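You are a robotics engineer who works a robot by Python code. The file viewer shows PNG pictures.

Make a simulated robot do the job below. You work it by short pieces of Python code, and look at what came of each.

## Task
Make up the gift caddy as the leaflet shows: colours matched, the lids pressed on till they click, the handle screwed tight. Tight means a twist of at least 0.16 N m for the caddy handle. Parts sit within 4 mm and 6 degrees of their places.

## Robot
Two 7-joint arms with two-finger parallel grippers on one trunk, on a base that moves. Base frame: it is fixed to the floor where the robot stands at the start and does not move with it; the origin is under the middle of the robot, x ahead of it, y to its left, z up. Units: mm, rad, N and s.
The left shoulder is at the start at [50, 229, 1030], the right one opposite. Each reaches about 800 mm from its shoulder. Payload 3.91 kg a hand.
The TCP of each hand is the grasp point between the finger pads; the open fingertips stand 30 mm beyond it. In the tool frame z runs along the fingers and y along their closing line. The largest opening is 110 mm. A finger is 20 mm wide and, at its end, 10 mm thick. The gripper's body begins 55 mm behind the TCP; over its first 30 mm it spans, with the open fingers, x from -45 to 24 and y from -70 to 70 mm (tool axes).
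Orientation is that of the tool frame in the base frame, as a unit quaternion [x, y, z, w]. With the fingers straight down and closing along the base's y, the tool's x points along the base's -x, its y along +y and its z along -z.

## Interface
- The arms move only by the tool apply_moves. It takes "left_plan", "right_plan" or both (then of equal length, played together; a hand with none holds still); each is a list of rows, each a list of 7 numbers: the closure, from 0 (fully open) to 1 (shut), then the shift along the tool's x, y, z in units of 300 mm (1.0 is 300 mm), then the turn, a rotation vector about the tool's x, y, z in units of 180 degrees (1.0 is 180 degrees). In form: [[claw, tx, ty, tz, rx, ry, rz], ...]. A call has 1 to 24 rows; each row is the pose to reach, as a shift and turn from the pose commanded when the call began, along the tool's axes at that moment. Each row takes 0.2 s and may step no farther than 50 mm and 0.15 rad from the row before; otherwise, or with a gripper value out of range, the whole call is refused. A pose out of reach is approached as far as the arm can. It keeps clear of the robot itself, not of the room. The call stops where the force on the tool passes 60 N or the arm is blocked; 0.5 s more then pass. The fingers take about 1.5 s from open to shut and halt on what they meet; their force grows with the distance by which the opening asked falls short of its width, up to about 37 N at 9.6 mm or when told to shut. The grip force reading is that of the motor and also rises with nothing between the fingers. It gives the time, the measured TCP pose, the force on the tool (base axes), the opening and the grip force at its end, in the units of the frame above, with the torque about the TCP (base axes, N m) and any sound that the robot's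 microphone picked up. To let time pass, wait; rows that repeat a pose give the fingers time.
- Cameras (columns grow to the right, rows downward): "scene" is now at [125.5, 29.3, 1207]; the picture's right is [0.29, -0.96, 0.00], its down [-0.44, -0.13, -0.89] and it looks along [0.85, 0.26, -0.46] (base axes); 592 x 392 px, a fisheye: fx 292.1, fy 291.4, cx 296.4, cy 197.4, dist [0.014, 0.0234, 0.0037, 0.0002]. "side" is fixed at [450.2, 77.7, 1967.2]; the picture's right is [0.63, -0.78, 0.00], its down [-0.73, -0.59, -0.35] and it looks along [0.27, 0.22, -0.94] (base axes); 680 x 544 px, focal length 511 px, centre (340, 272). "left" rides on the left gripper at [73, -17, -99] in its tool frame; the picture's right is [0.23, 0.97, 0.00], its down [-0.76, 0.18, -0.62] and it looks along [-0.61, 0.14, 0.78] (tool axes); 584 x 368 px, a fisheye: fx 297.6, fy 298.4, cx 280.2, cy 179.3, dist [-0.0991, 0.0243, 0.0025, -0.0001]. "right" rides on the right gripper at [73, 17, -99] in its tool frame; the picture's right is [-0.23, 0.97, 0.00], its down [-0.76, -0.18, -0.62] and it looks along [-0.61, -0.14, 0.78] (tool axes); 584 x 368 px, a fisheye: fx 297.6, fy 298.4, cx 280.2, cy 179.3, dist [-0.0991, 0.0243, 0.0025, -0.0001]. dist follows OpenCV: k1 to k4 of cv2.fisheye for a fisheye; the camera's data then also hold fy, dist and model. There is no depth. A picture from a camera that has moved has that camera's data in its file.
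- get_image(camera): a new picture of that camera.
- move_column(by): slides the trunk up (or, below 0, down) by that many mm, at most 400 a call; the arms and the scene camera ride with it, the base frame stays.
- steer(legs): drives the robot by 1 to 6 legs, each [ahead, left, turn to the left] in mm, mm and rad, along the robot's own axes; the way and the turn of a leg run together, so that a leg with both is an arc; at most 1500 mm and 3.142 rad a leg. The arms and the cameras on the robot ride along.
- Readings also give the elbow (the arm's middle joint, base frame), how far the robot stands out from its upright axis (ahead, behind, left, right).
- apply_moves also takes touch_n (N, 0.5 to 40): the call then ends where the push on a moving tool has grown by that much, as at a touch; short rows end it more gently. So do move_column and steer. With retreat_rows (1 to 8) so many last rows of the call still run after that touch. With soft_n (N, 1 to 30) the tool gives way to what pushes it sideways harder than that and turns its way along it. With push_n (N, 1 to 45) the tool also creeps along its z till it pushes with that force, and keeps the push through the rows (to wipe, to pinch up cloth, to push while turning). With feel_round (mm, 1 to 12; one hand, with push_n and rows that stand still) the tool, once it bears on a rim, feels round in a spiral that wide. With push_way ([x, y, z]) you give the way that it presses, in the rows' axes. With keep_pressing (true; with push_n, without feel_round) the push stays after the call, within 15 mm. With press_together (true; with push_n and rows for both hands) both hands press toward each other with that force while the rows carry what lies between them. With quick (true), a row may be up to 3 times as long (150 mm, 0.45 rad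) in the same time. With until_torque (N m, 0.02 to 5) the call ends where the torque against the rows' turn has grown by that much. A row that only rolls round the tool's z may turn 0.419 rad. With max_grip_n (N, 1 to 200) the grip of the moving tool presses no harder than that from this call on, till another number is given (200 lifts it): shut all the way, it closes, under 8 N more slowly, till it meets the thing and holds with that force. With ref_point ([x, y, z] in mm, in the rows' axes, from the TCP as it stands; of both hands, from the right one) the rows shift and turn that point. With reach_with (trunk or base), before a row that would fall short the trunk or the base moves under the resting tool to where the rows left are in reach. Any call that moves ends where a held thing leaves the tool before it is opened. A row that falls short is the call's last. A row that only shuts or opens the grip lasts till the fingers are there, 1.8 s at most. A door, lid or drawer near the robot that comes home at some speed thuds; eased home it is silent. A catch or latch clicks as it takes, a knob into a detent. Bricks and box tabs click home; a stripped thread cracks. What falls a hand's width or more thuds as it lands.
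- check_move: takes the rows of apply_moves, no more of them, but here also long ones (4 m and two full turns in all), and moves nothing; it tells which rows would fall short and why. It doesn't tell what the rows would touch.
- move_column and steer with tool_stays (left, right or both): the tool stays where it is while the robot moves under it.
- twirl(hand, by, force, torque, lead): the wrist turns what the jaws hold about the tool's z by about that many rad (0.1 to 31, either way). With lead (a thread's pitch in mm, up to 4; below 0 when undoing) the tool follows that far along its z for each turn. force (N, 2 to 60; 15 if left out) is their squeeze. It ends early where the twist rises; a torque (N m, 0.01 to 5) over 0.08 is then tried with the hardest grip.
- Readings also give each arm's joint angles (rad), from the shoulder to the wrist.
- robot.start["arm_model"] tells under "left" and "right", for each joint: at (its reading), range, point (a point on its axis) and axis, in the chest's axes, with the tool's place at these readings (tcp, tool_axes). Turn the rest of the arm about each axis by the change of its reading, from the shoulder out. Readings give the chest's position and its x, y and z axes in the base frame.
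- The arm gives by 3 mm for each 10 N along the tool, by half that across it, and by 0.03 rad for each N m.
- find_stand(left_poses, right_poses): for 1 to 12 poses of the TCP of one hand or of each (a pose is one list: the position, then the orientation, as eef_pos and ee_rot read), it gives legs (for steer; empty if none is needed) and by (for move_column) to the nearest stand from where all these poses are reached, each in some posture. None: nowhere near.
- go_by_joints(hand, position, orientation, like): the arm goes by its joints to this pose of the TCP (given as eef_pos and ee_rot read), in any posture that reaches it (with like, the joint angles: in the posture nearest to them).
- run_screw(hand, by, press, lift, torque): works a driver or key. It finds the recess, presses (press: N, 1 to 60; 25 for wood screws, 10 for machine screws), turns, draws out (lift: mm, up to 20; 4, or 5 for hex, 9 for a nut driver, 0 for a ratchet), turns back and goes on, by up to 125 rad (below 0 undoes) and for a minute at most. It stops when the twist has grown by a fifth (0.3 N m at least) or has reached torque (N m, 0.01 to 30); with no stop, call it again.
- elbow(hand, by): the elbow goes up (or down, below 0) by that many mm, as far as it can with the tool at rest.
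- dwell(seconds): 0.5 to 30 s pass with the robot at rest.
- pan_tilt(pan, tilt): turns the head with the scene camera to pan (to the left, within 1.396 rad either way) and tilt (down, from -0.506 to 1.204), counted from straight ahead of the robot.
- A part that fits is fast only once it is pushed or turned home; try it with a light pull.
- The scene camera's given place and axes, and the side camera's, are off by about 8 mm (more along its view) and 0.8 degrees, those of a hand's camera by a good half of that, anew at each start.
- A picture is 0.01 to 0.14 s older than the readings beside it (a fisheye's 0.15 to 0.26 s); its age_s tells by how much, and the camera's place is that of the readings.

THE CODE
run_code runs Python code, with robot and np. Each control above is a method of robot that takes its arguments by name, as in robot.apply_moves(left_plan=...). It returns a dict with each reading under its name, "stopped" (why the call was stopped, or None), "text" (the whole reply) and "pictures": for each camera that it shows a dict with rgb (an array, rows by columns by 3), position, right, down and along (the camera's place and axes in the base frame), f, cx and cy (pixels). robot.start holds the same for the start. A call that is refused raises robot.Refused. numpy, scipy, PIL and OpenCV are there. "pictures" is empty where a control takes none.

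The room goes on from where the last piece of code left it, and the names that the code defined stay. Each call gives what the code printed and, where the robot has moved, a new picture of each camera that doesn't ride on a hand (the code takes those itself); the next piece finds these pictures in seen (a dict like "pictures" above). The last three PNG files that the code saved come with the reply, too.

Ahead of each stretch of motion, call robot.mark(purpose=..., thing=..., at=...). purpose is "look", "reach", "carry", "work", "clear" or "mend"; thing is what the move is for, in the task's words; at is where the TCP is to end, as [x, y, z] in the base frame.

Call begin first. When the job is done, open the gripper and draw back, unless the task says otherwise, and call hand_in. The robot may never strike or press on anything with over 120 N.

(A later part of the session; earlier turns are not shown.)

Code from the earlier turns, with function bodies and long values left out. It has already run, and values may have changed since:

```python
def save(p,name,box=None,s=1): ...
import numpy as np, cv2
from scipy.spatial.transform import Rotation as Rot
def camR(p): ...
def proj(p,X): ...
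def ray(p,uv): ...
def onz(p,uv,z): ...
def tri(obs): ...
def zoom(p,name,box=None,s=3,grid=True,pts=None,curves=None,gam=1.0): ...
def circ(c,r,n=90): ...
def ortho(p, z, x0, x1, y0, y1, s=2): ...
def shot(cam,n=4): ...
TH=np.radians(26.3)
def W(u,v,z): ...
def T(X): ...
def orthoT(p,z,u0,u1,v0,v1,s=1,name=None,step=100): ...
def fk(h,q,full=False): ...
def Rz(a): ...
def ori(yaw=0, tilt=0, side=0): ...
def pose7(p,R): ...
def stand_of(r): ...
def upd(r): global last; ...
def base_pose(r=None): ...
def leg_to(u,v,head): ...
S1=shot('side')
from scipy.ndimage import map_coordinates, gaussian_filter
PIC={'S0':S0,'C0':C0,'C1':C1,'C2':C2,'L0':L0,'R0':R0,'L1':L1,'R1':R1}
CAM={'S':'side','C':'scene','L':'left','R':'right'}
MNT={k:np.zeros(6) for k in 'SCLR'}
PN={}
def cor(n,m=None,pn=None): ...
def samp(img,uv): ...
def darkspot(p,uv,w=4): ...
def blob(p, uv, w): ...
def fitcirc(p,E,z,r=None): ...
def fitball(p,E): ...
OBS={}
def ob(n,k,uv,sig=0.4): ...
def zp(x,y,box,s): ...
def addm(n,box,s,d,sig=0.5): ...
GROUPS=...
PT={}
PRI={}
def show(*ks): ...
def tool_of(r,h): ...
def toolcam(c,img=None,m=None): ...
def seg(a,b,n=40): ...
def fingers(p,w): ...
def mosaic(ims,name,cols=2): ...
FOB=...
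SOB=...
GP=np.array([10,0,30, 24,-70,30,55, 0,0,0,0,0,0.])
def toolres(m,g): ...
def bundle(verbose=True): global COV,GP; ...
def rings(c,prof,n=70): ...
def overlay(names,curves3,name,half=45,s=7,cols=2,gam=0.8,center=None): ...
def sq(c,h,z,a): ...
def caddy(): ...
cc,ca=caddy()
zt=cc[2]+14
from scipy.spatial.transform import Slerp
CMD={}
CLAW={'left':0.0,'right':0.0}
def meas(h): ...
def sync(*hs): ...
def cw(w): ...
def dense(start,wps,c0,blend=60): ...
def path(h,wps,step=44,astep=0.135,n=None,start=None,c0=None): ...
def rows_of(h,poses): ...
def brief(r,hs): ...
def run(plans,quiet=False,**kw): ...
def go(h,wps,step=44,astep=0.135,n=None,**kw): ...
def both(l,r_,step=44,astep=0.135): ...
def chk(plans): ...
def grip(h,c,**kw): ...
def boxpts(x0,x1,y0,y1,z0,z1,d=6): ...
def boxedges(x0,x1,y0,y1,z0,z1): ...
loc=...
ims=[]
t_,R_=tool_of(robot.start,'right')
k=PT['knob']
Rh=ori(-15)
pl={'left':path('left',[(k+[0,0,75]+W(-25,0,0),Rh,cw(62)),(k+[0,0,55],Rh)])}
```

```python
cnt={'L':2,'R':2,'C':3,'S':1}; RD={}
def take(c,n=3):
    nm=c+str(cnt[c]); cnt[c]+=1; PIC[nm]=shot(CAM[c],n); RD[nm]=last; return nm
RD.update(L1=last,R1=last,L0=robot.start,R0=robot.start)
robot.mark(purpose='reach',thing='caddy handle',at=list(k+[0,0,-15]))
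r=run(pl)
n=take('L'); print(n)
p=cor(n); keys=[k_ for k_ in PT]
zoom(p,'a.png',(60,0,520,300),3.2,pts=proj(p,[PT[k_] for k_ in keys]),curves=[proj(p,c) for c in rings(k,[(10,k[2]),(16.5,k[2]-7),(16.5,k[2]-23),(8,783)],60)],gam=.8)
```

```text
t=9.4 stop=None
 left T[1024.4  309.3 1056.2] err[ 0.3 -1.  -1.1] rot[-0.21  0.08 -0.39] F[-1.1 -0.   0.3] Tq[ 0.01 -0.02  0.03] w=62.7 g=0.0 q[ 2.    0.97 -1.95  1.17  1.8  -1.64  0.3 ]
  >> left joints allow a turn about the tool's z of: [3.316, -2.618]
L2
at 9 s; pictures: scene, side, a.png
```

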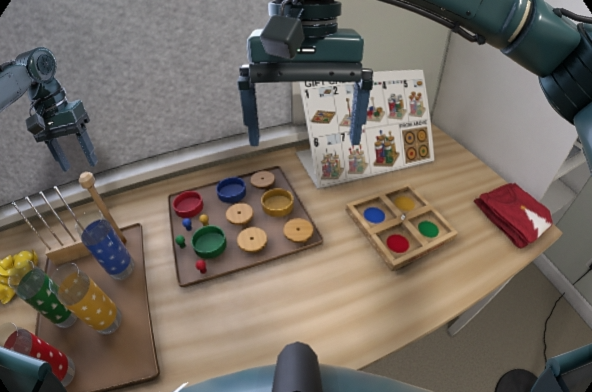

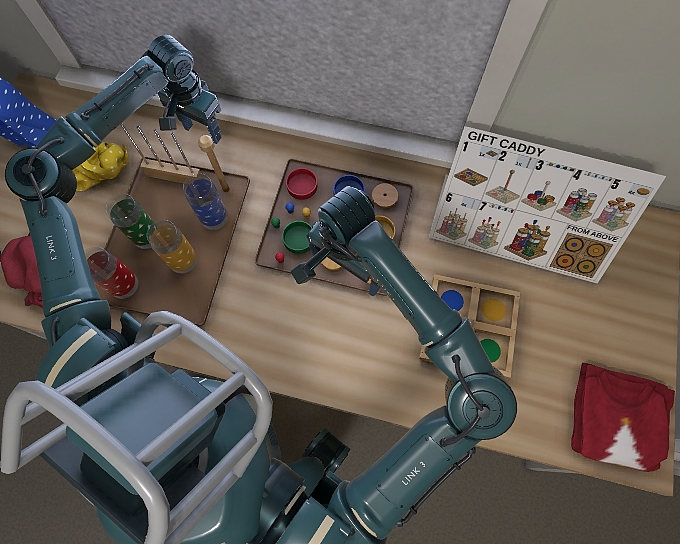

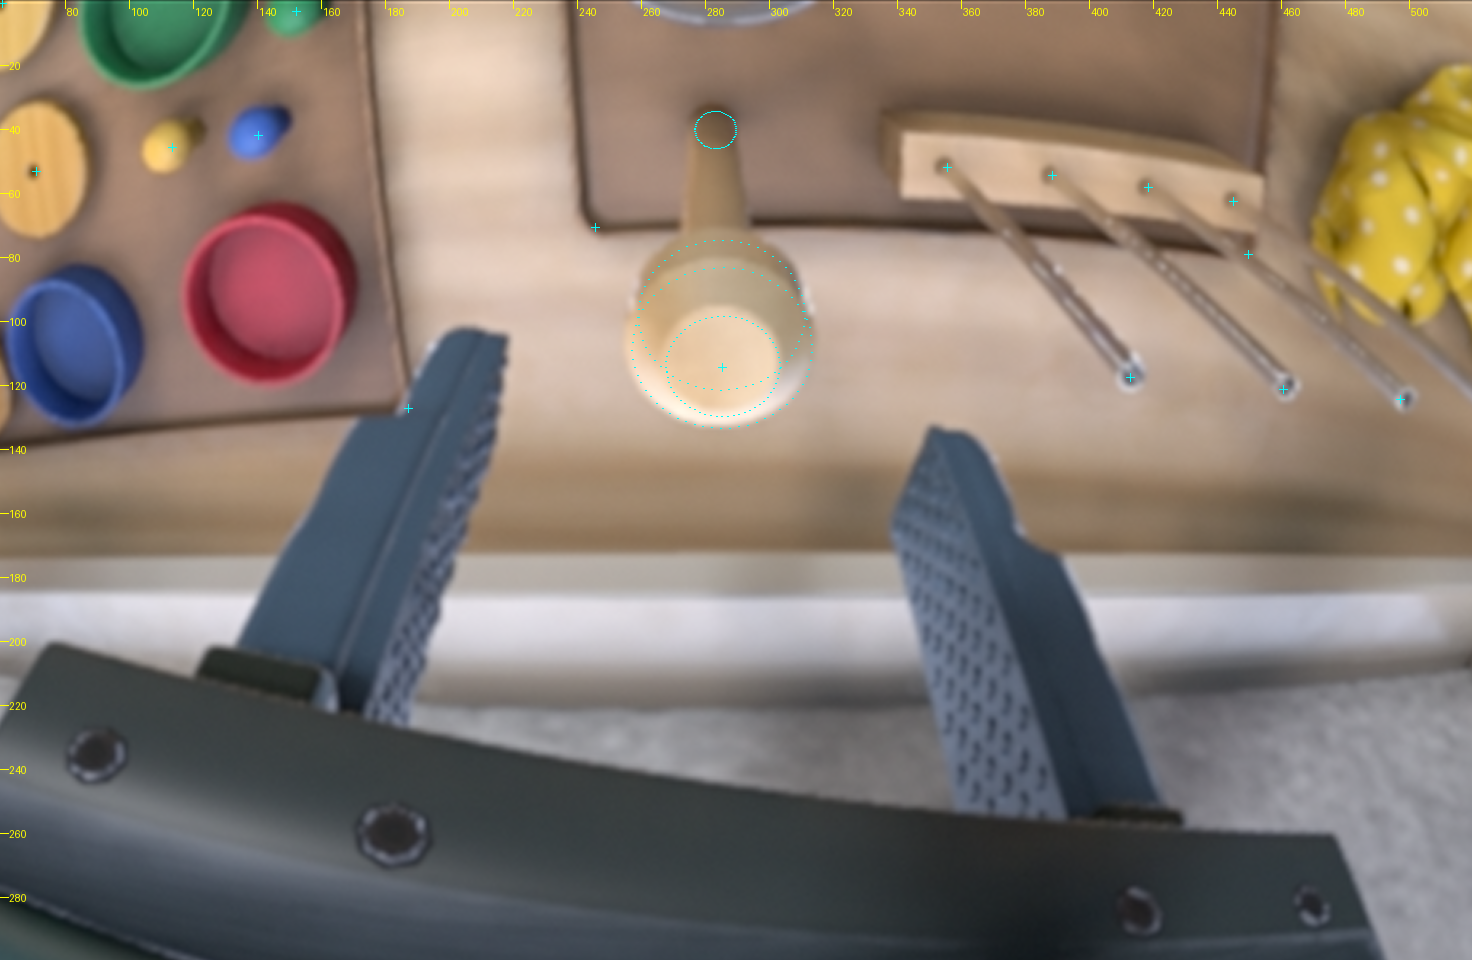

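```python
addm('L2',(60,0),3.2,dict(knob=(721,361),s1=(1130,375),s2=(1286,384),s3=(1405,399),f1=(945,165),f2=(1052,174),f3=(1147,186),tb=(254,133),ty=(166,146)),0.5)
ob('L2','lc',darkspot(PIC['L2'],(70.6,53)),0.3)
FOB+=[('L',62.7,-1,1,zp(510,336,(60,0),3.2)),('L',62.7,1,1,zp(932,425,(60,0),3.2)),('L',62.7,1,-1,zp(890,520,(60,0),3.2))]
bundle(); show('knob','s1','dr','m2','la')
k=PT['knob'].copy()
def drift(h): 
    p,R=meas(h); return p-CMD[h][0],Rot.from_matrix(R@CMD[h][1].T).as_rotvec()
e,er=drift('left')
r=go('left',[(k+[0,0,-15]-0.6*e,Rot.from_rotvec(-0.6*er).as_matrix()@Rh)],step=35)
n=take('L'); p=cor(n)
zoom(p,'a.png',(60,0,520,300),3.2,curves=[proj(p,c) for c in rings(k,[(10,k[2]),(16.5,k[2]-7),(16.5,k[2]-23),(8,783)],90)],gam=.8)
t_,R_=meas('left'); print(R_.T@(k-t_))
```

```text
cost 98.9 dof 207 GP [  9.68   1.19  29.75  23.68 -65.01  25.2   46.     0.1    0.14  -0.08
  -0.08  -0.13   0.17]
S [-0.3 -4.8  5.6] [-0.33 -0.13  0.42] sd [3.7 3.9 2. ] [0.19 0.17 0.08]
C [  1.5  -8.1 -14. ] [-0.11 -0.28  0.8 ] sd [1.8 1.9 1.5] [0.16 0.14 0.1 ]
L [-1.2 -0.8  2.7] [-0.22  0.17 -0.16] sd [0.5 0.7 1.1] [0.14 0.1  0.06]
R [-0.1 -6.6  7.4] [ 0.17  0.14 -0.5 ] sd [0.5 0.7 1.1] [0.14 0.09 0.06]
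knob [1022.3  310.2 1004. ] [1.1 0.7 1.8]
s1 [1026.   390.   999.5] [0.9 1.  1.6]
dr [ 743.6 -306.3  793.7] [1.3 0.9 1.6]
m2 [1061.   261.   791.3] [1.4 1.1 1.8]
la [891.6  -5.8 802.6] [1.1 0.7 1.6]
t=10.7 stop=None
 left T[1023.4  310.5  988.9] err[ 1.3 -0.3 -0.7] rot[-0.38  0.02 -0.06] F[-1.   0.9 -0.7] Tq[-0.01  0.   -0.01] w=62.7 g=0.2 q[ 1.92  1.   -2.02  1.23  1.8  -1.49  0.33]
  >> left joints allow a turn about the tool's z of: [3.316, -2.618]
[  0.99381349  -0.65772535 -15.06233402]
at 11 s; pictures: scene, side, a.png
```

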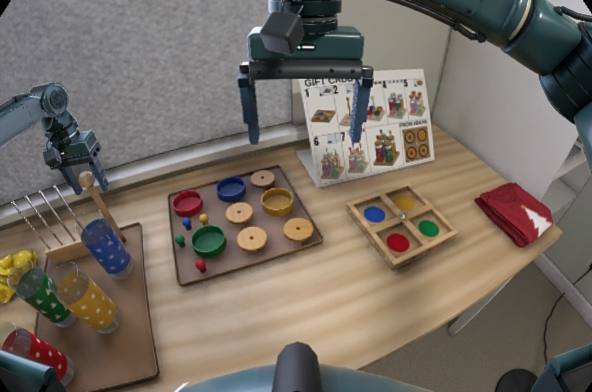

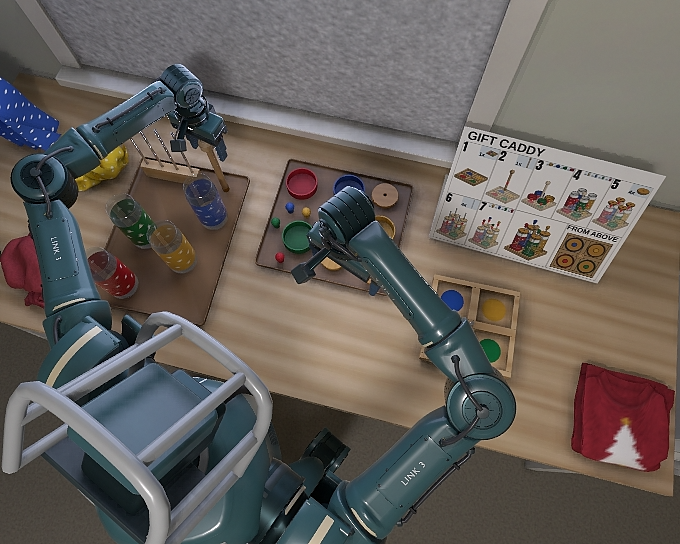

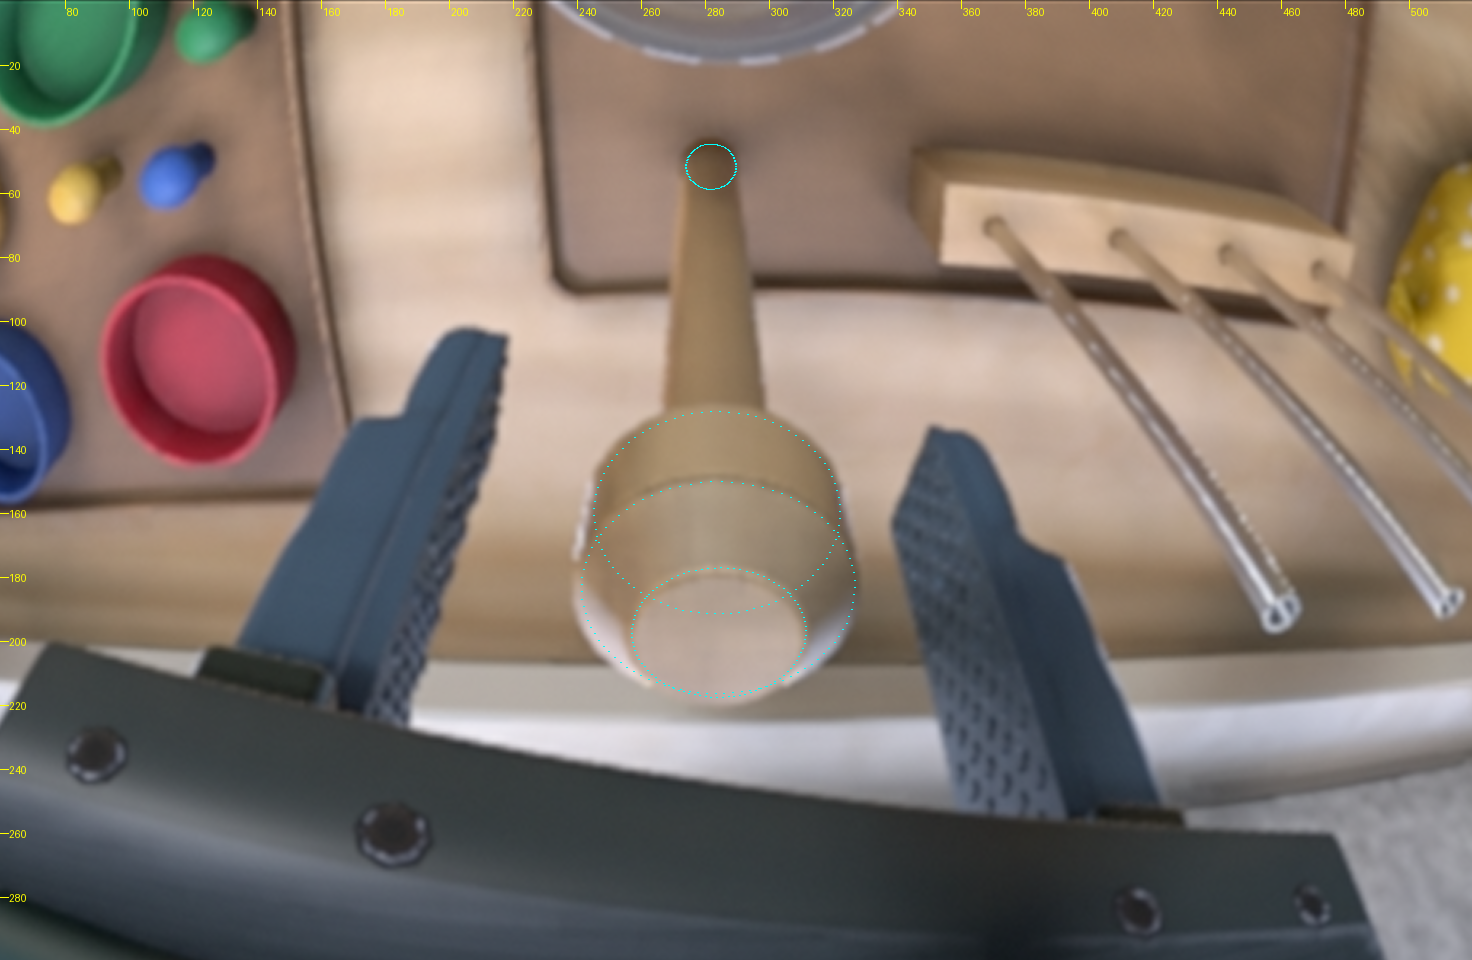

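```python
addm('L3',(60,0),3.2,dict(s1=(1280,611),s2=(1448,601),f1=(994,225),f2=(1119,237),f3=(1226,252),f4=(1319,268),tb=(168,178),ty=(75,195),tg=(203,33)),0.5)
c_,h_=base_pose()
def RB(x,y,z): # robot frame now -> base frame
    c,h=base_pose(); return np.r_[c+Rz(h)[:2,:2]@[x,y],z]
dyaw=np.degrees(h_-TH)
p0=CMD['left'][0]
lw=[(p0+[0,0,70],Rh,1.0,30),(p0+W(-50,-130,125),ori(-22),1.0),(RB(440,130,p0[2]+130),ori(dyaw-15),1.0)]
rw=[(RB(403,-300,960),ori(dyaw-90,-45),cw(44))]
CLAW['left']=1.0; pl=both(lw,rw); CLAW['left']=cw(62); print(len(pl['left'])); chk(pl)
r=grip('left',1.0)
n=take('L'); p=cor(n); zoom(p,'a.png',(160,0,420,260),4,curves=[proj(p,c) for c in rings(k,[(10,k[2]),(16.5,k[2]-7),(16.5,k[2]-23),(8,783)],90)],gam=.8)
```

```text
15
every row is in reach
t=11.7 stop=None
 left T[1023.8  310.2  988.6] err[ 1.7 -0.6 -1. ] rot[ 0.05 -0.14 -0.06] F[-0.1  0.2  0.4] Tq[0. 0. 0.] w=32.6 g=36.8 q[ 1.91  1.   -2.02  1.23  1.79 -1.49  0.33]
  >> left joints allow a turn about the tool's z of: [3.316, -2.618]
at 12 s; pictures: scene, side, a.png
```

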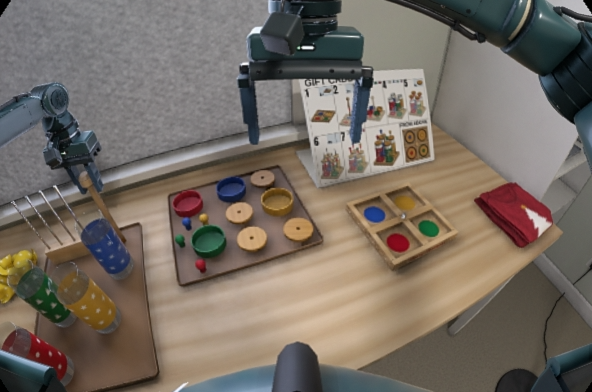

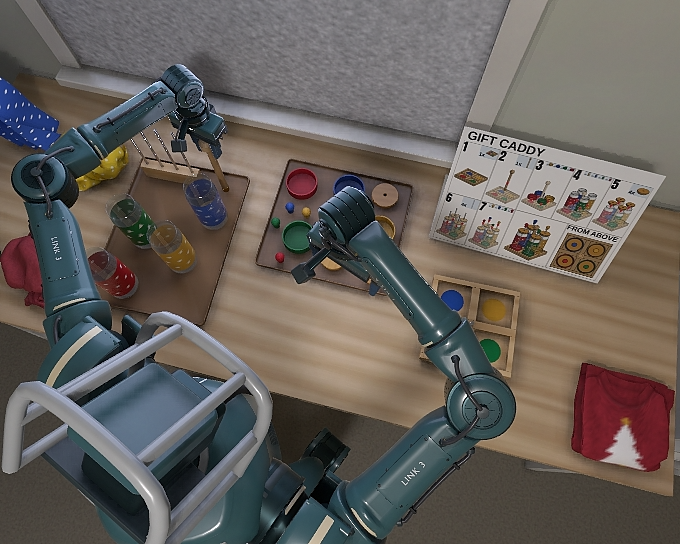

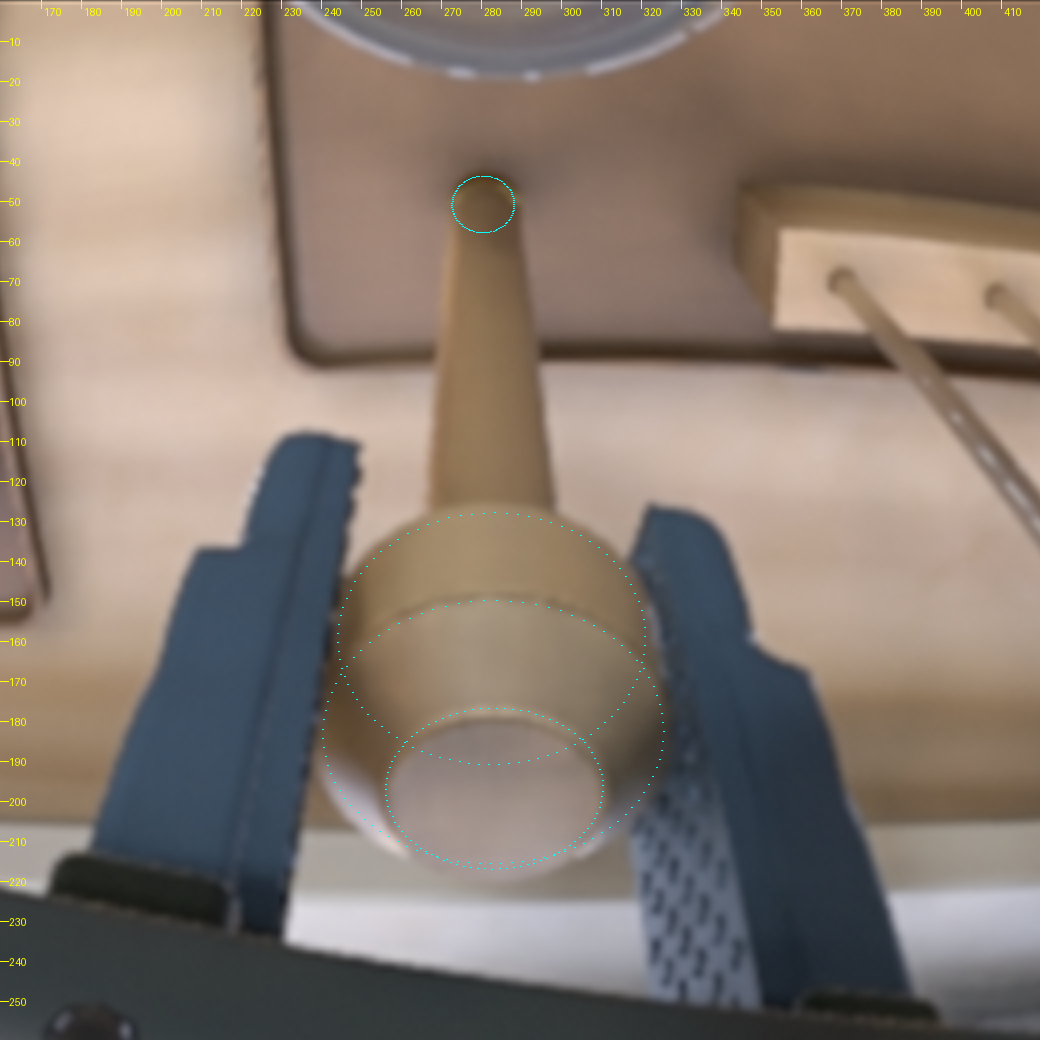

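```python
print(T(onz(cor('S0'),[(5,323),(200,374),(400,424),(672,495)],784)).round())
FOB+=[('L',32.6,-1,1,zp(363,444,(160,0),4)),('L',32.6,1,1,zp(651,503,(160,0),4))]
robot.mark(purpose='carry',thing='caddy handle',at=list(cc+[0,0,240]))
r=run(pl)
if not r['stopped']:
    leg=leg_to(385,-200,TH); print(leg)
    r=upd(robot.steer(legs=[leg])); sync(); brief(r,['left','right']); print(T([*base_pose()[0],0]),np.degrees(base_pose()[1]-TH))
nl,nr,nc=take('L'),take('R'),take('C'); print(nl,nr,nc)
def view(n,name,box=None,s=2.5,curves=None,gam=.8):
    p=cor(n); X=np.array(list(PT.values())); X=X[(X-p['position'])@p['along']>0]
    return zoom(p,name,box,s,pts=proj(p,X),curves=None if curves is None else [proj(p,c) for c in curves],gam=gam)
view(nl,'a.png'); view(nr,'b.png'); view(nc,'c.png')
```

```text
[[ 563.  720.  784.]
 [ 549.  229.  784.]
 [ 539. -238.  784.]
 [ 521. -825.  784.]]
t=15.4 stop=None
 left T[ 822.4   53.1 1116.3] err[ 0.9 -0.3 -3.3] rot[ 0.19 -0.12 -0.07] F[ 0.9  0.2 -0.3] Tq[-0.01  0.02 -0.02] w=32.6 g=36.7 q[ 2.13  0.58 -1.79  1.7   2.04 -1.61  0.81]
 right T[ 618.6 -327.6  960.2] err[ 1.1 -0.6  0.2] rot[ 0.06  0.12 -0.15] F[-0.1 -0.4  0.1] Tq[-0.01 -0.02  0.04] w=44.3 g=0.1 q[ 1.38  1.4  -1.52  1.79 -0.86  1.2  -1.37]
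  >> left joints allow a turn about the tool's z of: [3.84, -2.618]
  >> right joints allow a turn about the tool's z of: [4.363, -1.571]
[79.96360794728174, -299.02163945035625, 0.4064963475881106]
t=18.9 stop=None
 left T[ 825.1  -73.5 1116.9] err[0. 0. 0.] rot[0. 0. 0.] F[-0.1 -0.7 -0.9] Tq[-0.01 -0.   -0.04] w=32.6 g=37.1 q[ 2.13  0.59 -1.79  1.7   2.04 -1.61  0.81]
 right T[ 786.2 -503.   960.5] err[0. 0. 0.] rot[0. 0. 0.] F[ 0.4  0.4 -1.2] Tq[0.02 0.04 0.  ] w=44.3 g=0.1 q[ 1.38  1.4  -1.52  1.79 -0.86  1.2  -1.37]
[ 383.61809431 -201.75444908    0.        ] -0.11930651554727806
L5 R2 C3
at 19 s; pictures: scene, side, a.png, b.png, c.png
```

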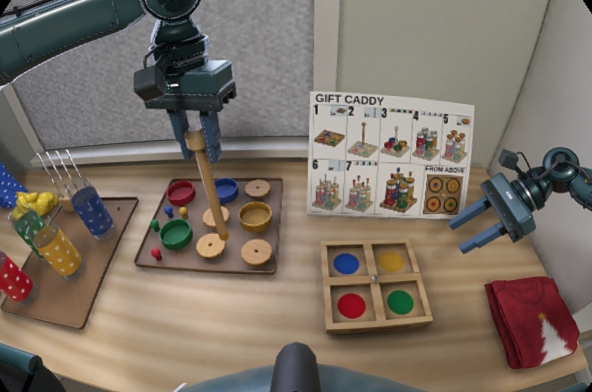

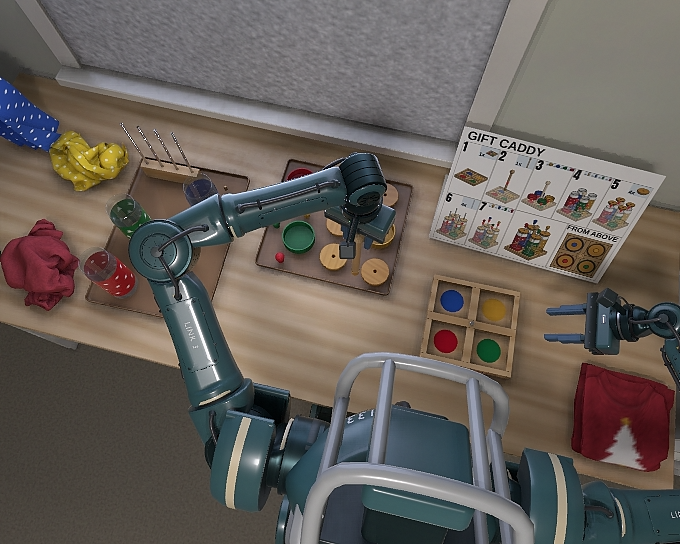

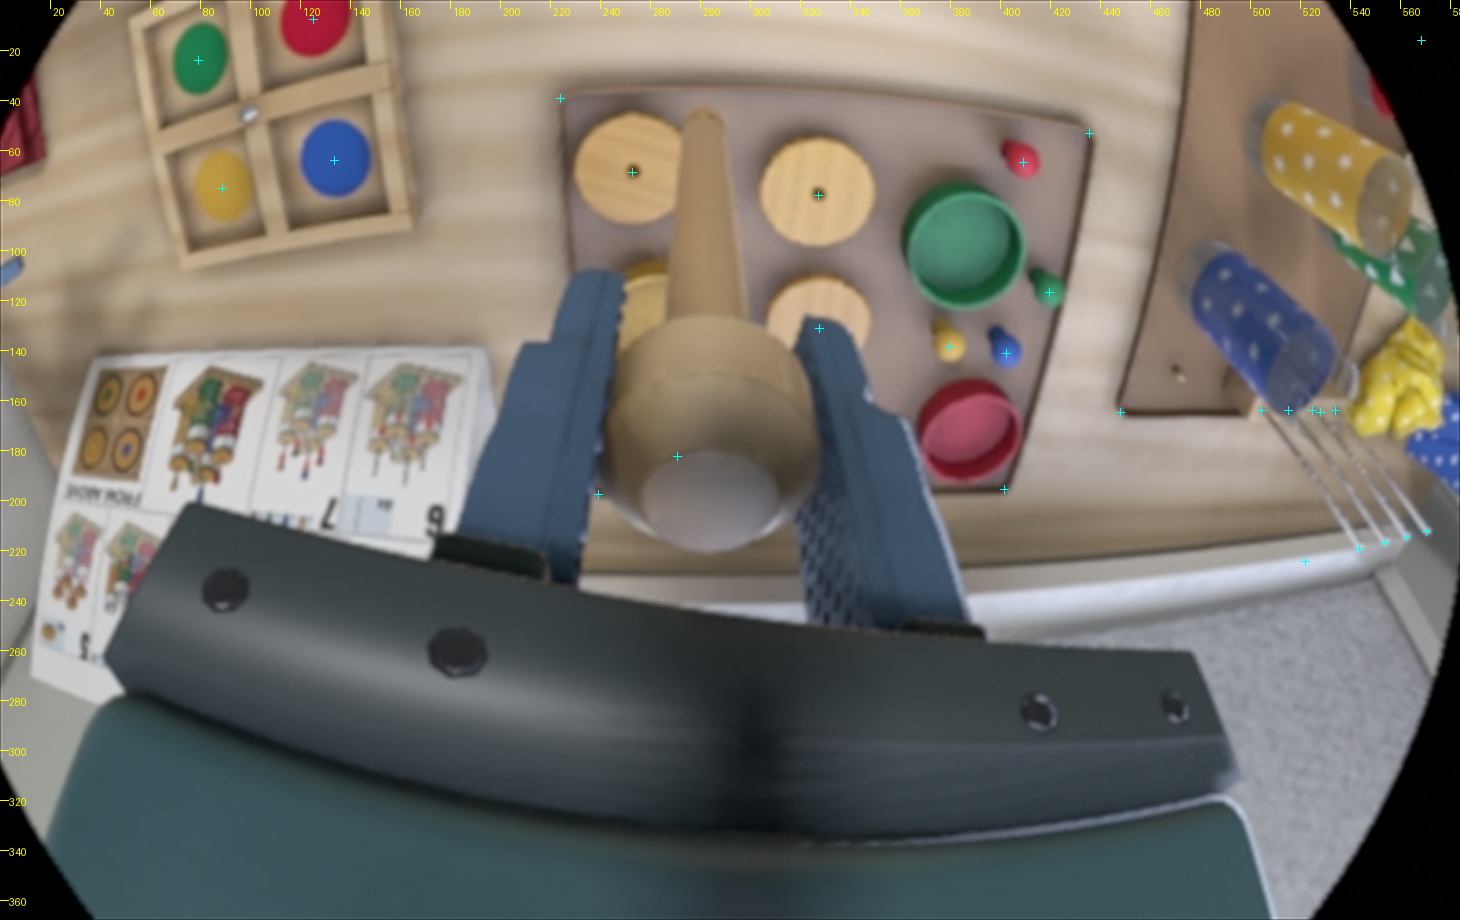

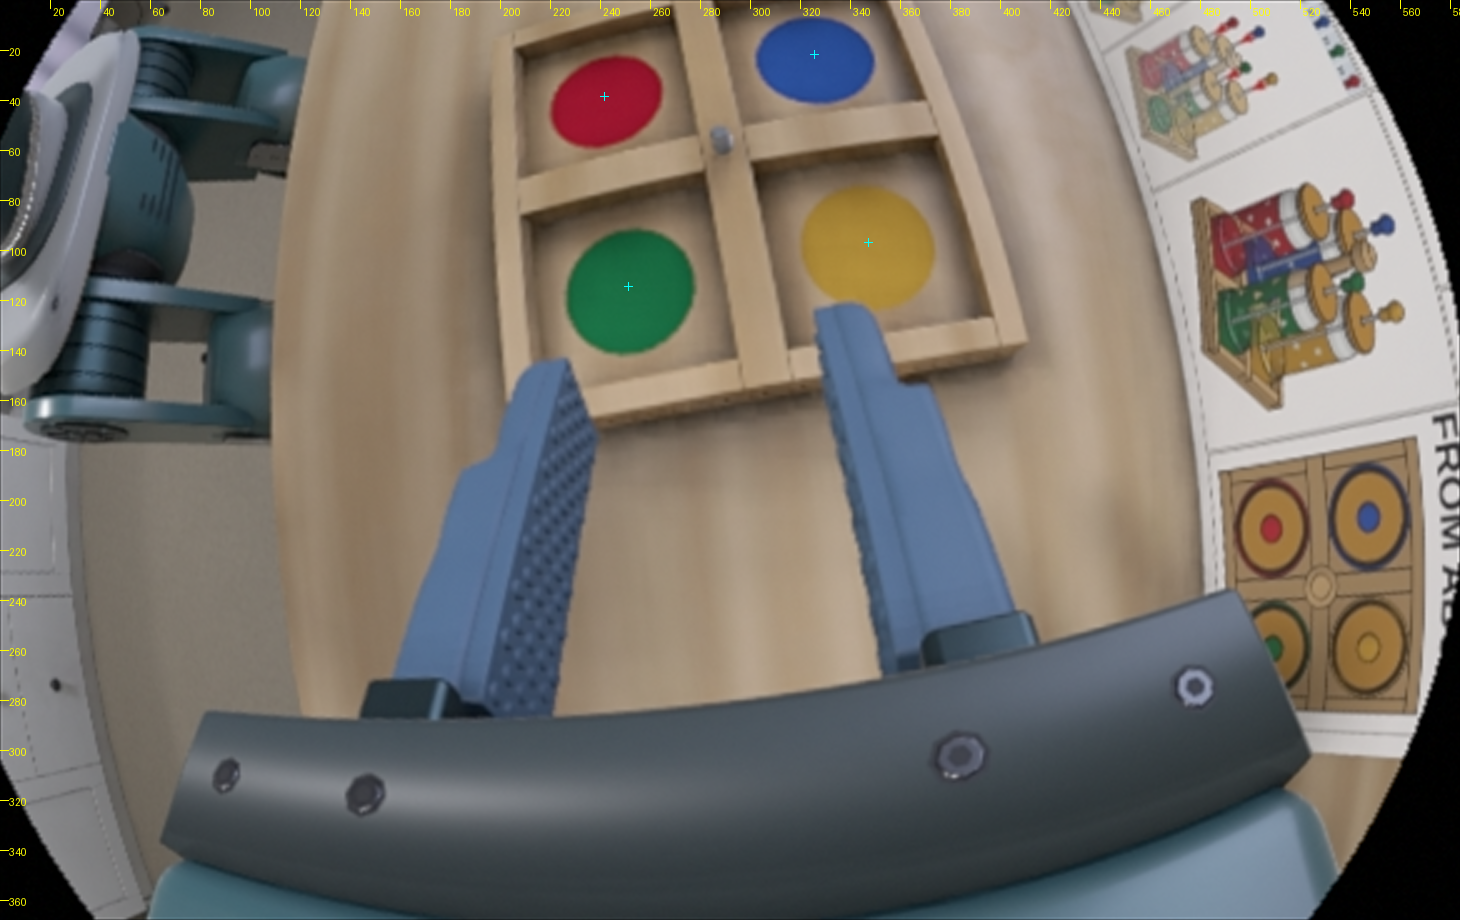

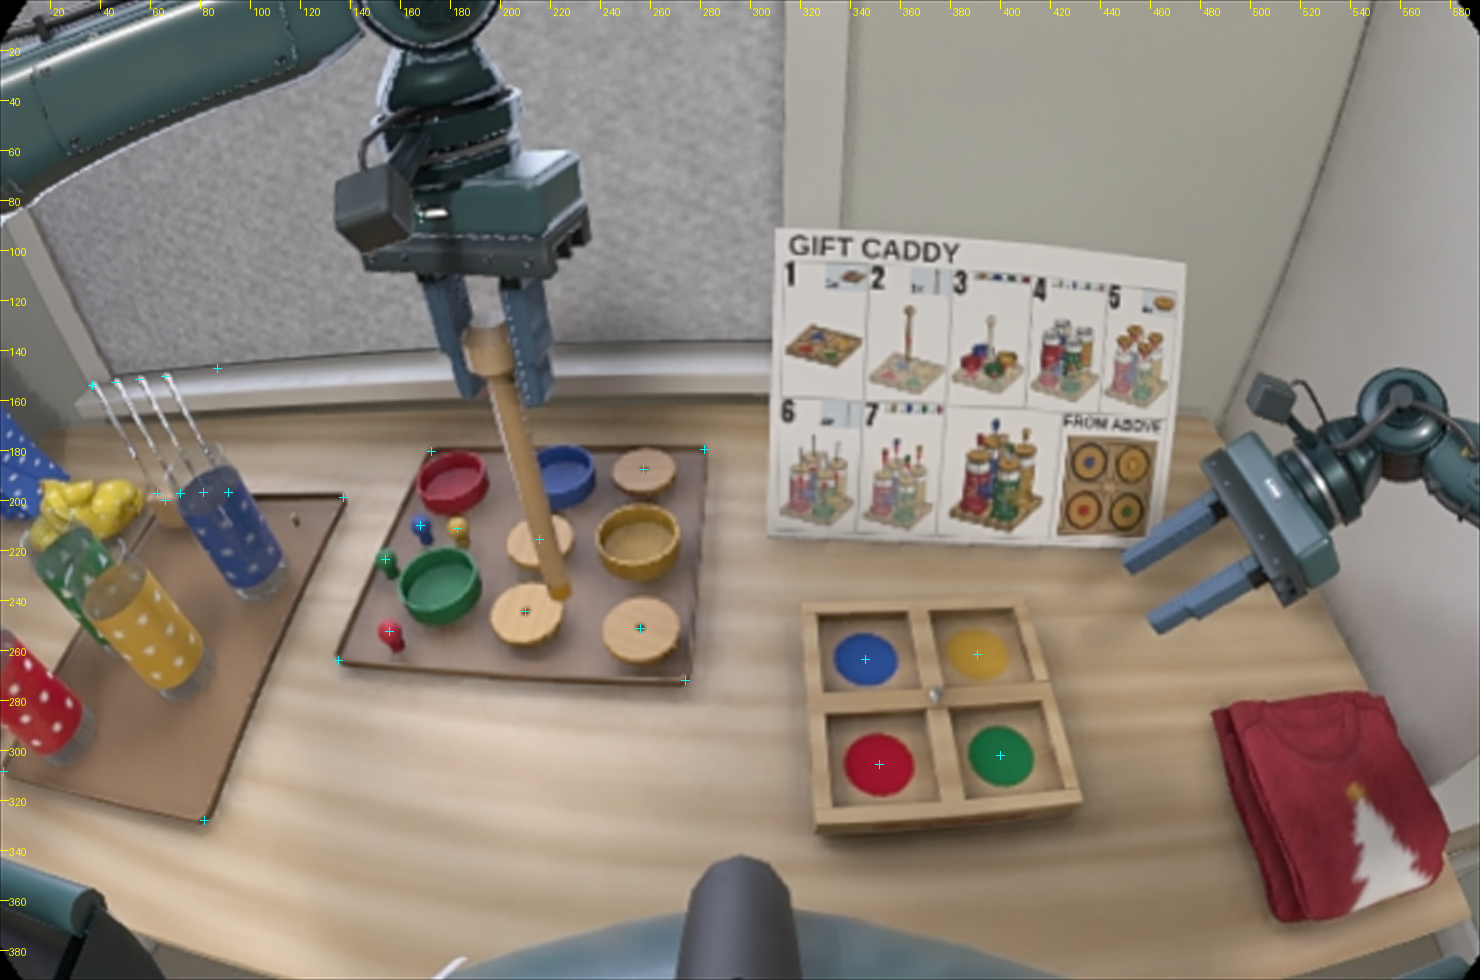

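```python
def auto(n,dots=(),holes=(),sig=0.25):
    p=cor(n)
    for k_ in dots:
        uv=proj(p,PT[k_])[0]; rad=np.linalg.norm(proj(p,circ(PT[k_],27.5,24))-uv,axis=1).max()
        E=blob(p,uv,rad*1.25+2); E=E[(E[:,0]>2)&(E[:,0]<p['rgb'].shape[1]-3)&(E[:,1]>2)&(E[:,1]<p['rgb'].shape[0]-3)]
        c,r_,e=fitcirc(p,E,PT[k_][2]); q=proj(p,c)[0]; print(n,k_,(q-uv).round(1),round(r_,2),round(e,2))
        if e<0.35: ob(n,k_,q,sig)
    for k_ in holes:
        uv=proj(p,PT[k_])[0]; rad=np.linalg.norm(proj(p,circ(PT[k_],3.8,24))-uv,axis=1).max()
        q=darkspot(p,uv,int(rad+2.7)); print(n,k_,(q-uv).round(1)); ob(n,k_,q,sig)
auto('L5',('dg','dy','db'),('la','lb')); auto('R2',('dr','dg','dy','db')); auto('C3',('dr','dg','dy','db'),('la','lb','ld'))
addm('L5',(0,0),2.5,dict(tr=(1025,161),tg=(1049,293),tb=(1006,352),ty=(949,346),s1=(1360,548),s2=(1386,542),s3=(1407,537)),0.6)
addm('C3',(0,0),2.5,dict(tr=(389,632),tb=(419,526),ty=(457,529),s1=(167,377),s2=(141,380),s3=(117,383),s4=(94,386)),0.6)
bundle(); show('dr','dg','db','dy','la','lb','ld'); cc,ca=caddy(); print(T(cc),np.degrees(ca-TH))
print('elbow',T(last['right_elbow']),T(last['left_elbow']))
print('shelf',T(onz(cor('C1'),[(408,100),(430,152),(445,183),(470,174),(541,167)],0)).round())
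zt=cc[2]+14
cv_=[sq(cc,102,zt,ca)]+[sq(PT[k],41,zt,ca) for k in('dr','dg','db','dy')]+rings(cc,[(3.5,zt),(3.5,zt+10)],16)
view('R2','a.png',(180,0,430,180),6,cv_)
t_,R_=meas('left'); hb=[c@R_.T+t_ for c in rings([0.8,-0.3],[(8,204),(8,100),(17,8)],30)]
mosaic([view('C3',None,(180,120,260,250),7,hb),view('L5',None,(240,20,320,150),7,hb)],'b.png')
zoom(cor('R2'),'c.png',(0,0,140,200),5,gam=.7)
```

```text
L5 dg [ 0.3 -0.9] 26.14 0.12
L5 dy [-0.1 -0.8] 27.31 0.37
L5 db [ 0.  -0.8] 26.91 0.07
L5 la [-0.1 -0.8]
L5 lb [ 0.1 -0.5]
R2 dr [0.1 1. ] 27.2 0.1
R2 dg [-0.1  1. ] 27.22 0.09
R2 dy [-0.3  1.2] 27.61 0.08
R2 db [-0.1  1.1] 27.3 0.09
C3 dr [-0.1 -0.2] 27.36 0.13
C3 dg [-0.  -0.2] 27.27 0.14
C3 dy [-0.  -0.3] 27.6 0.25
C3 db [-0.2 -0.4] 27.32 0.18
C3 la [-0.2 -0.3]
C3 lb [-0.  -0.4]
C3 ld [ 0.2 -0.3]
cost 121.8 dof 287 GP [ 9.640e+00  1.170e+00  2.991e+01  2.355e+01 -6.475e+01  2.523e+01
  4.606e+01  1.900e-01  1.100e-01 -1.200e-01 -2.300e-01 -4.000e-02
  1.600e-01]
S [-0.8 -4.2  5.5] [-0.33 -0.11  0.45] sd [3.4 3.7 1.6] [0.17 0.15 0.06]
C [  3.2  -6.8 -14.1] [-0.08 -0.38  0.86] sd [1.4 1.6 1.2] [0.13 0.11 0.08]
L [-1.2 -0.8  3. ] [-0.18  0.16 -0.16] sd [0.4 0.6 0.8] [0.1  0.07 0.05]
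R [-0.2 -6.7  7.6] [ 0.21  0.11 -0.49] sd [0.4 0.6 0.8] [0.1  0.07 0.06]
dr [ 743.  -306.5  792.9] [0.7 0.6 0.9]
dg [ 742.4 -406.2  792.9] [0.7 0.6 0.9]
db [ 842.9 -307.   792.9] [0.7 0.6 0.9]
dy [ 842.3 -406.8  792.9] [0.7 0.7 1. ]
la [891.   -6.1 802.4] [0.6 0.6 1. ]
lb [ 874.1 -113.2  802.4] [0.7 0.5 1. ]
ld [1084.1  -97.8  802.4] [1.  0.7 1. ]
[ 792.66184071 -356.65036364  792.93899481] -0.3318318224471063
elbow [ 503.74847738 -735.08802299 1136.1       ] [ 667.8063675   179.38279048 1287.7       ]
shelf [[ 1211.  -881.     0.]
 [  825.  -853.     0.]
 [  633.  -859.     0.]
 [  659. -1037.     0.]
 [  627. -1618.     0.]]
at 19 s; pictures: a.png, b.png, c.png
```

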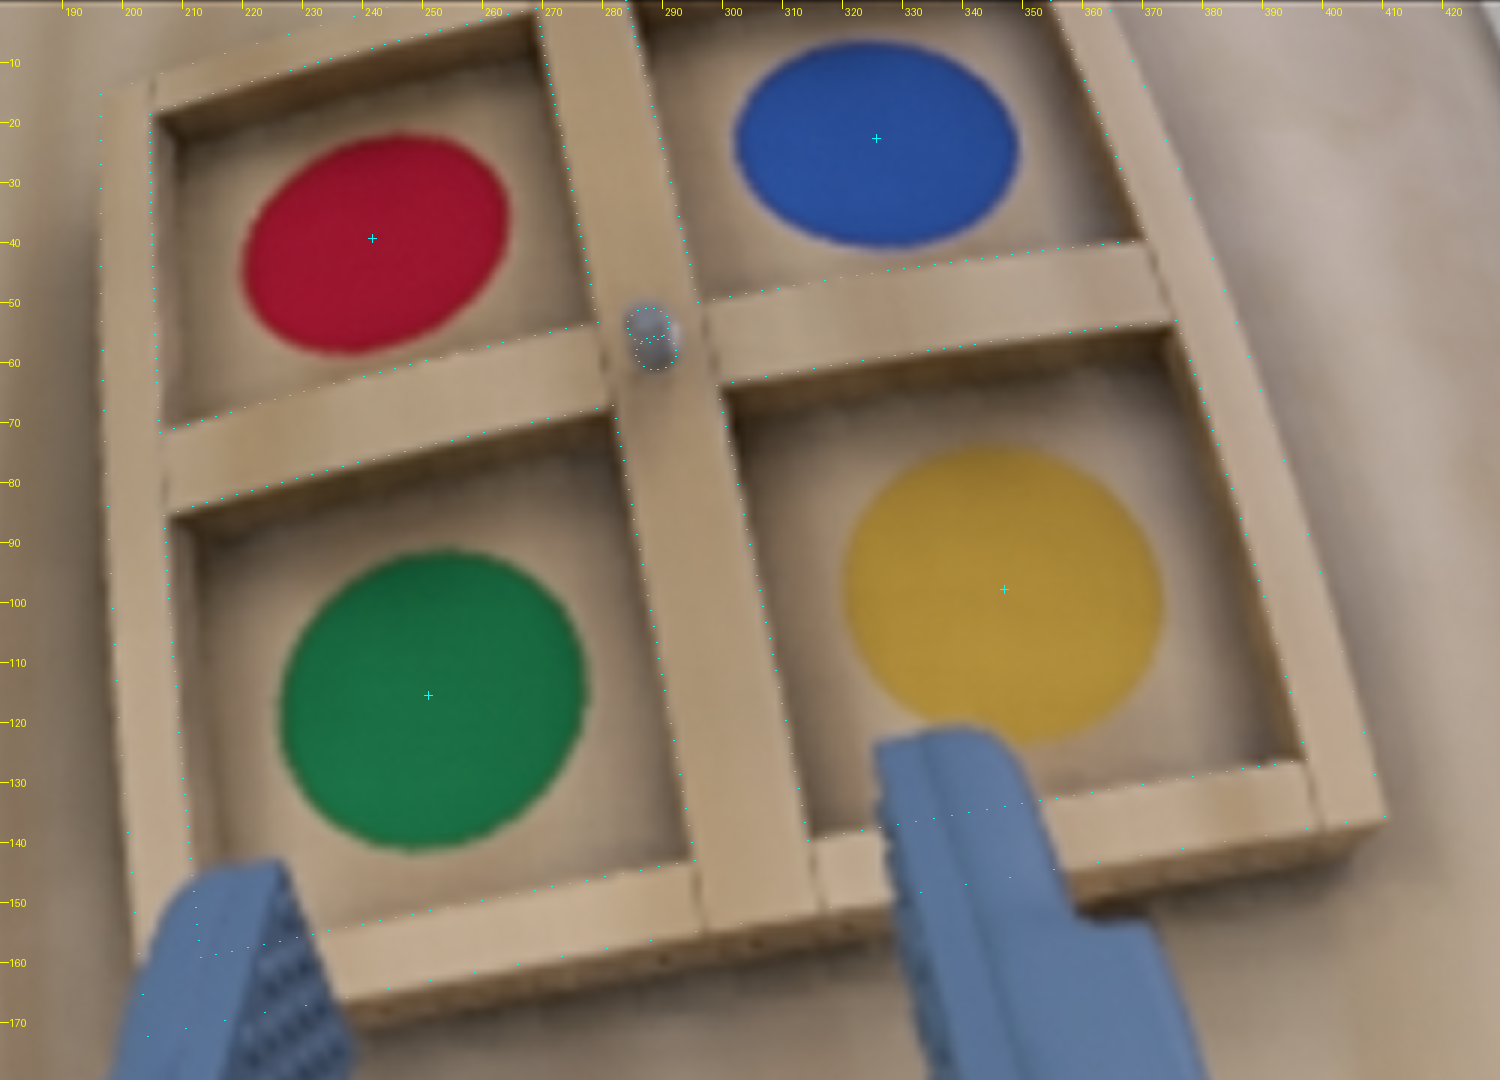

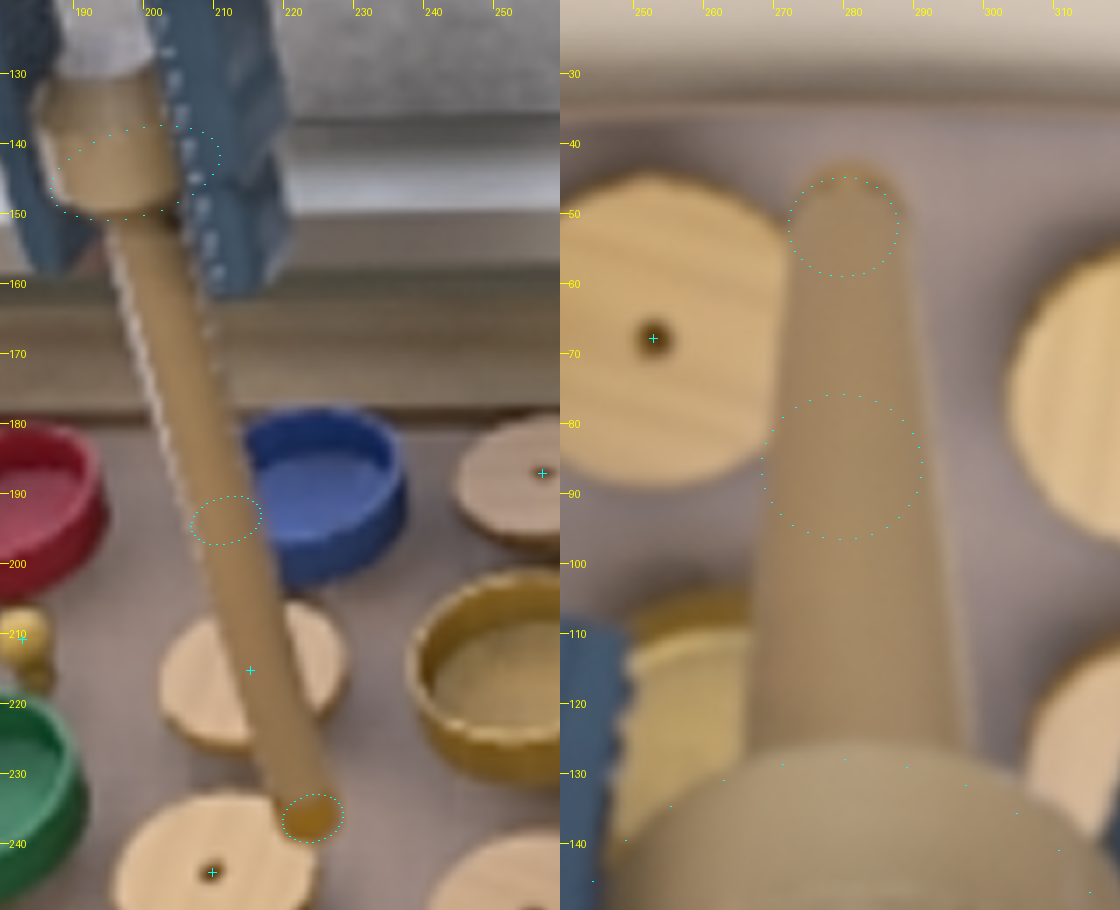

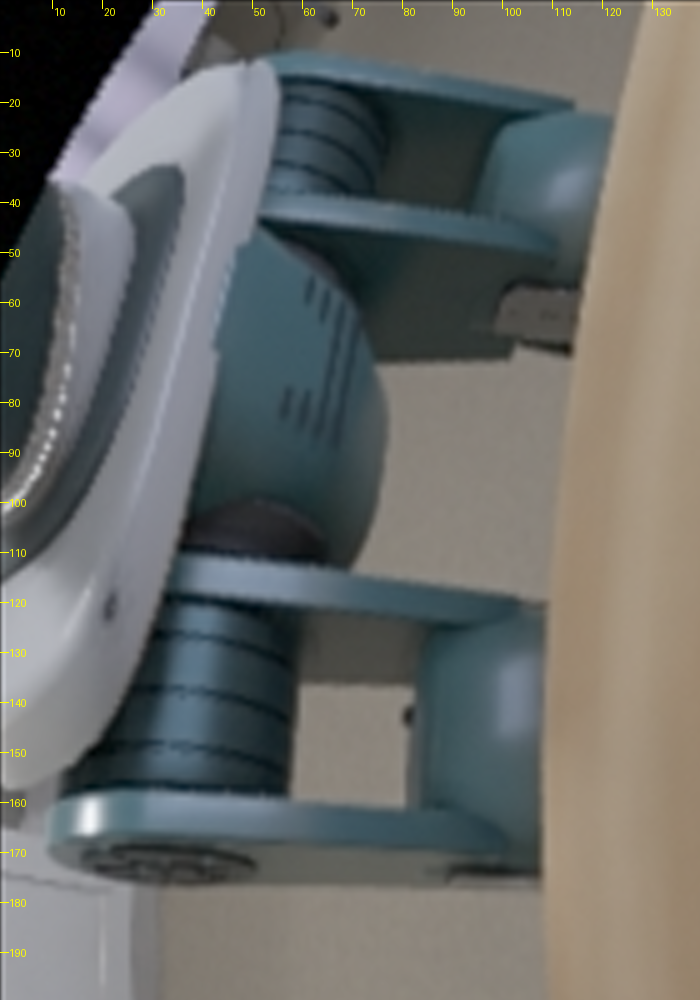

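```python
def edge1d(img,a,b,n=41,col=None):
    # sub-pixel place of the strongest colour step between pixels a and b
    s=np.linspace(0,1,n); uv=a+(b-a)*s[:,None]; c=gaussian_filter(samp(img,uv),(1.5,0)); g=np.linalg.norm(np.gradient(c,axis=0),axis=1) if col is None else np.gradient(c@col)
    j=np.argmax(g[2:-2])+2; d=(g[j-1]-g[j+1])/(2*(g[j-1]-2*g[j]+g[j+1])-1e-9)
    return a+(b-a)*(j+np.clip(d,-1,1))/(n-1),g[j]
pt=toolcam('L',PIC['L5'])
E=[edge1d(pt['rgb'],np.array([280.6,50])+4*np.array([np.cos(a),-np.sin(a)]),np.array([280.6,50])+12*np.array([np.cos(a),-np.sin(a)]))[0] for a in np.linspace(0.1,2.5,16)]
for z in(202,205,208): print(fitcirc(pt,np.array(E),z,8.2), fitcirc(pt,np.array(E),z))
E2=[edge1d(pt['rgb'],np.array([283,199])+16*np.array([np.cos(a),.75*np.sin(a)]),np.array([283,199])+34*np.array([np.cos(a),.75*np.sin(a)]))[0] for a in np.linspace(0,6.2,24)]
print(fitcirc(pt,np.array(E2),-15))
zoom(pt,'a.png',(230,30,340,230),5,pts=np.vstack([E,E2]))
```

```text
(array([ 15.45982308,   4.74750981, 202.        ]), 8.2, np.float64(1.4885966276565927)) (array([  1.94099448,  -0.38536821, 202.        ]), np.float64(7.583962598941562), np.float64(0.30398127842742584))
(array([ 5.06259887e-01, -1.76569247e-01,  2.05000000e+02]), 8.2, np.float64(0.3681721555043991)) (array([  1.26127066,  -0.2107704 , 205.        ]), np.float64(7.655984629081551), np.float64(0.30434931045835967))
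(array([-7.18824314e-02, -2.39901552e-03,  2.08000000e+02]), 8.2, np.float64(0.37200564106543155)) (array([ 5.81735495e-01, -3.61912434e-02,  2.08000000e+02]), np.float64(7.727891957236792), np.float64(0.304643733047933))
(array([ -2.29190054,   0.68951836, -15.        ]), np.float64(10.130027633124424), np.float64(0.13223097143019658))
at 19 s; pictures: a.png
```

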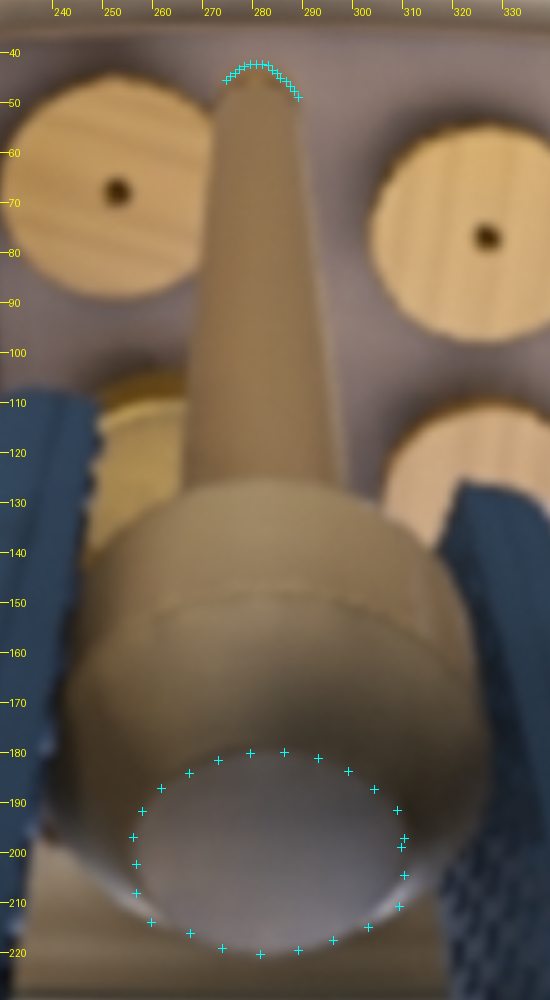

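```python
foot=np.array([0.9,-0.2,204.5]); Rl=ori(-15)
ad=np.degrees(ca-TH); Rr=ori(-90+ad,-45); ev=Rz(ca)@[0,1,0]
gp=cc+ev*(-85.5)+[0,0,31.5]
lt=np.r_[cc[:2],842]-Rl@foot
pl=both([(lt+W(10,90,50),Rl,1.0),(lt,Rl)],[(gp+ev*(-14)+[0,0,45],Rr,cw(38),25),(gp,Rr)]); print(len(pl['left'])); chk(pl)
robot.mark(purpose='carry',thing='caddy handle (right hand goes to steady the base)',at=list(lt))
r=run(pl)
nl,nr,nc=take('L'),take('R'),take('C'); print(nl,nr,nc)
t_,R_=meas('left'); hb=[c@R_.T+t_ for c in rings(foot,[(8,204.5)],30)]
view(nl,'a.png',(160,0,420,180),5,cv_+hb); view(nr,'b.png',(140,0,440,240),4.5,cv_+hb); view(nc,'c.png',(310,220,470,345),8,cv_+hb)
```

```text
9
every row is in reach
t=21.1 stop=None
 left T[ 794.5 -358.4 1046.8] err[ 0.9 -1.7  0.3] rot[ 0.15  0.07 -0.05] F[-0.4 -0.5 -1.9] Tq[0.02 0.   0.  ] w=32.6 g=37.4 q[ 1.97 -0.26 -1.77  1.14  2.04 -1.47  1.07]
 right T[ 792.6 -442.2  822.9] err[ 0.5 -0.  -1.5] rot[0.14 0.23 0.33] F[-0.4 -0.  -0.1] Tq[ 0.    0.01 -0.03] w=38.5 g=0.0 q[ 1.12  1.17 -1.61  1.7  -0.93  0.87 -1.49]
  >> left joints allow a turn about the tool's z of: [4.014, -2.094]
  >> right joints allow a turn about the tool's z of: [4.887, -1.571]
L6 R3 C4
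at 21 s; pictures: scene, side, a.png, b.png, c.png
```

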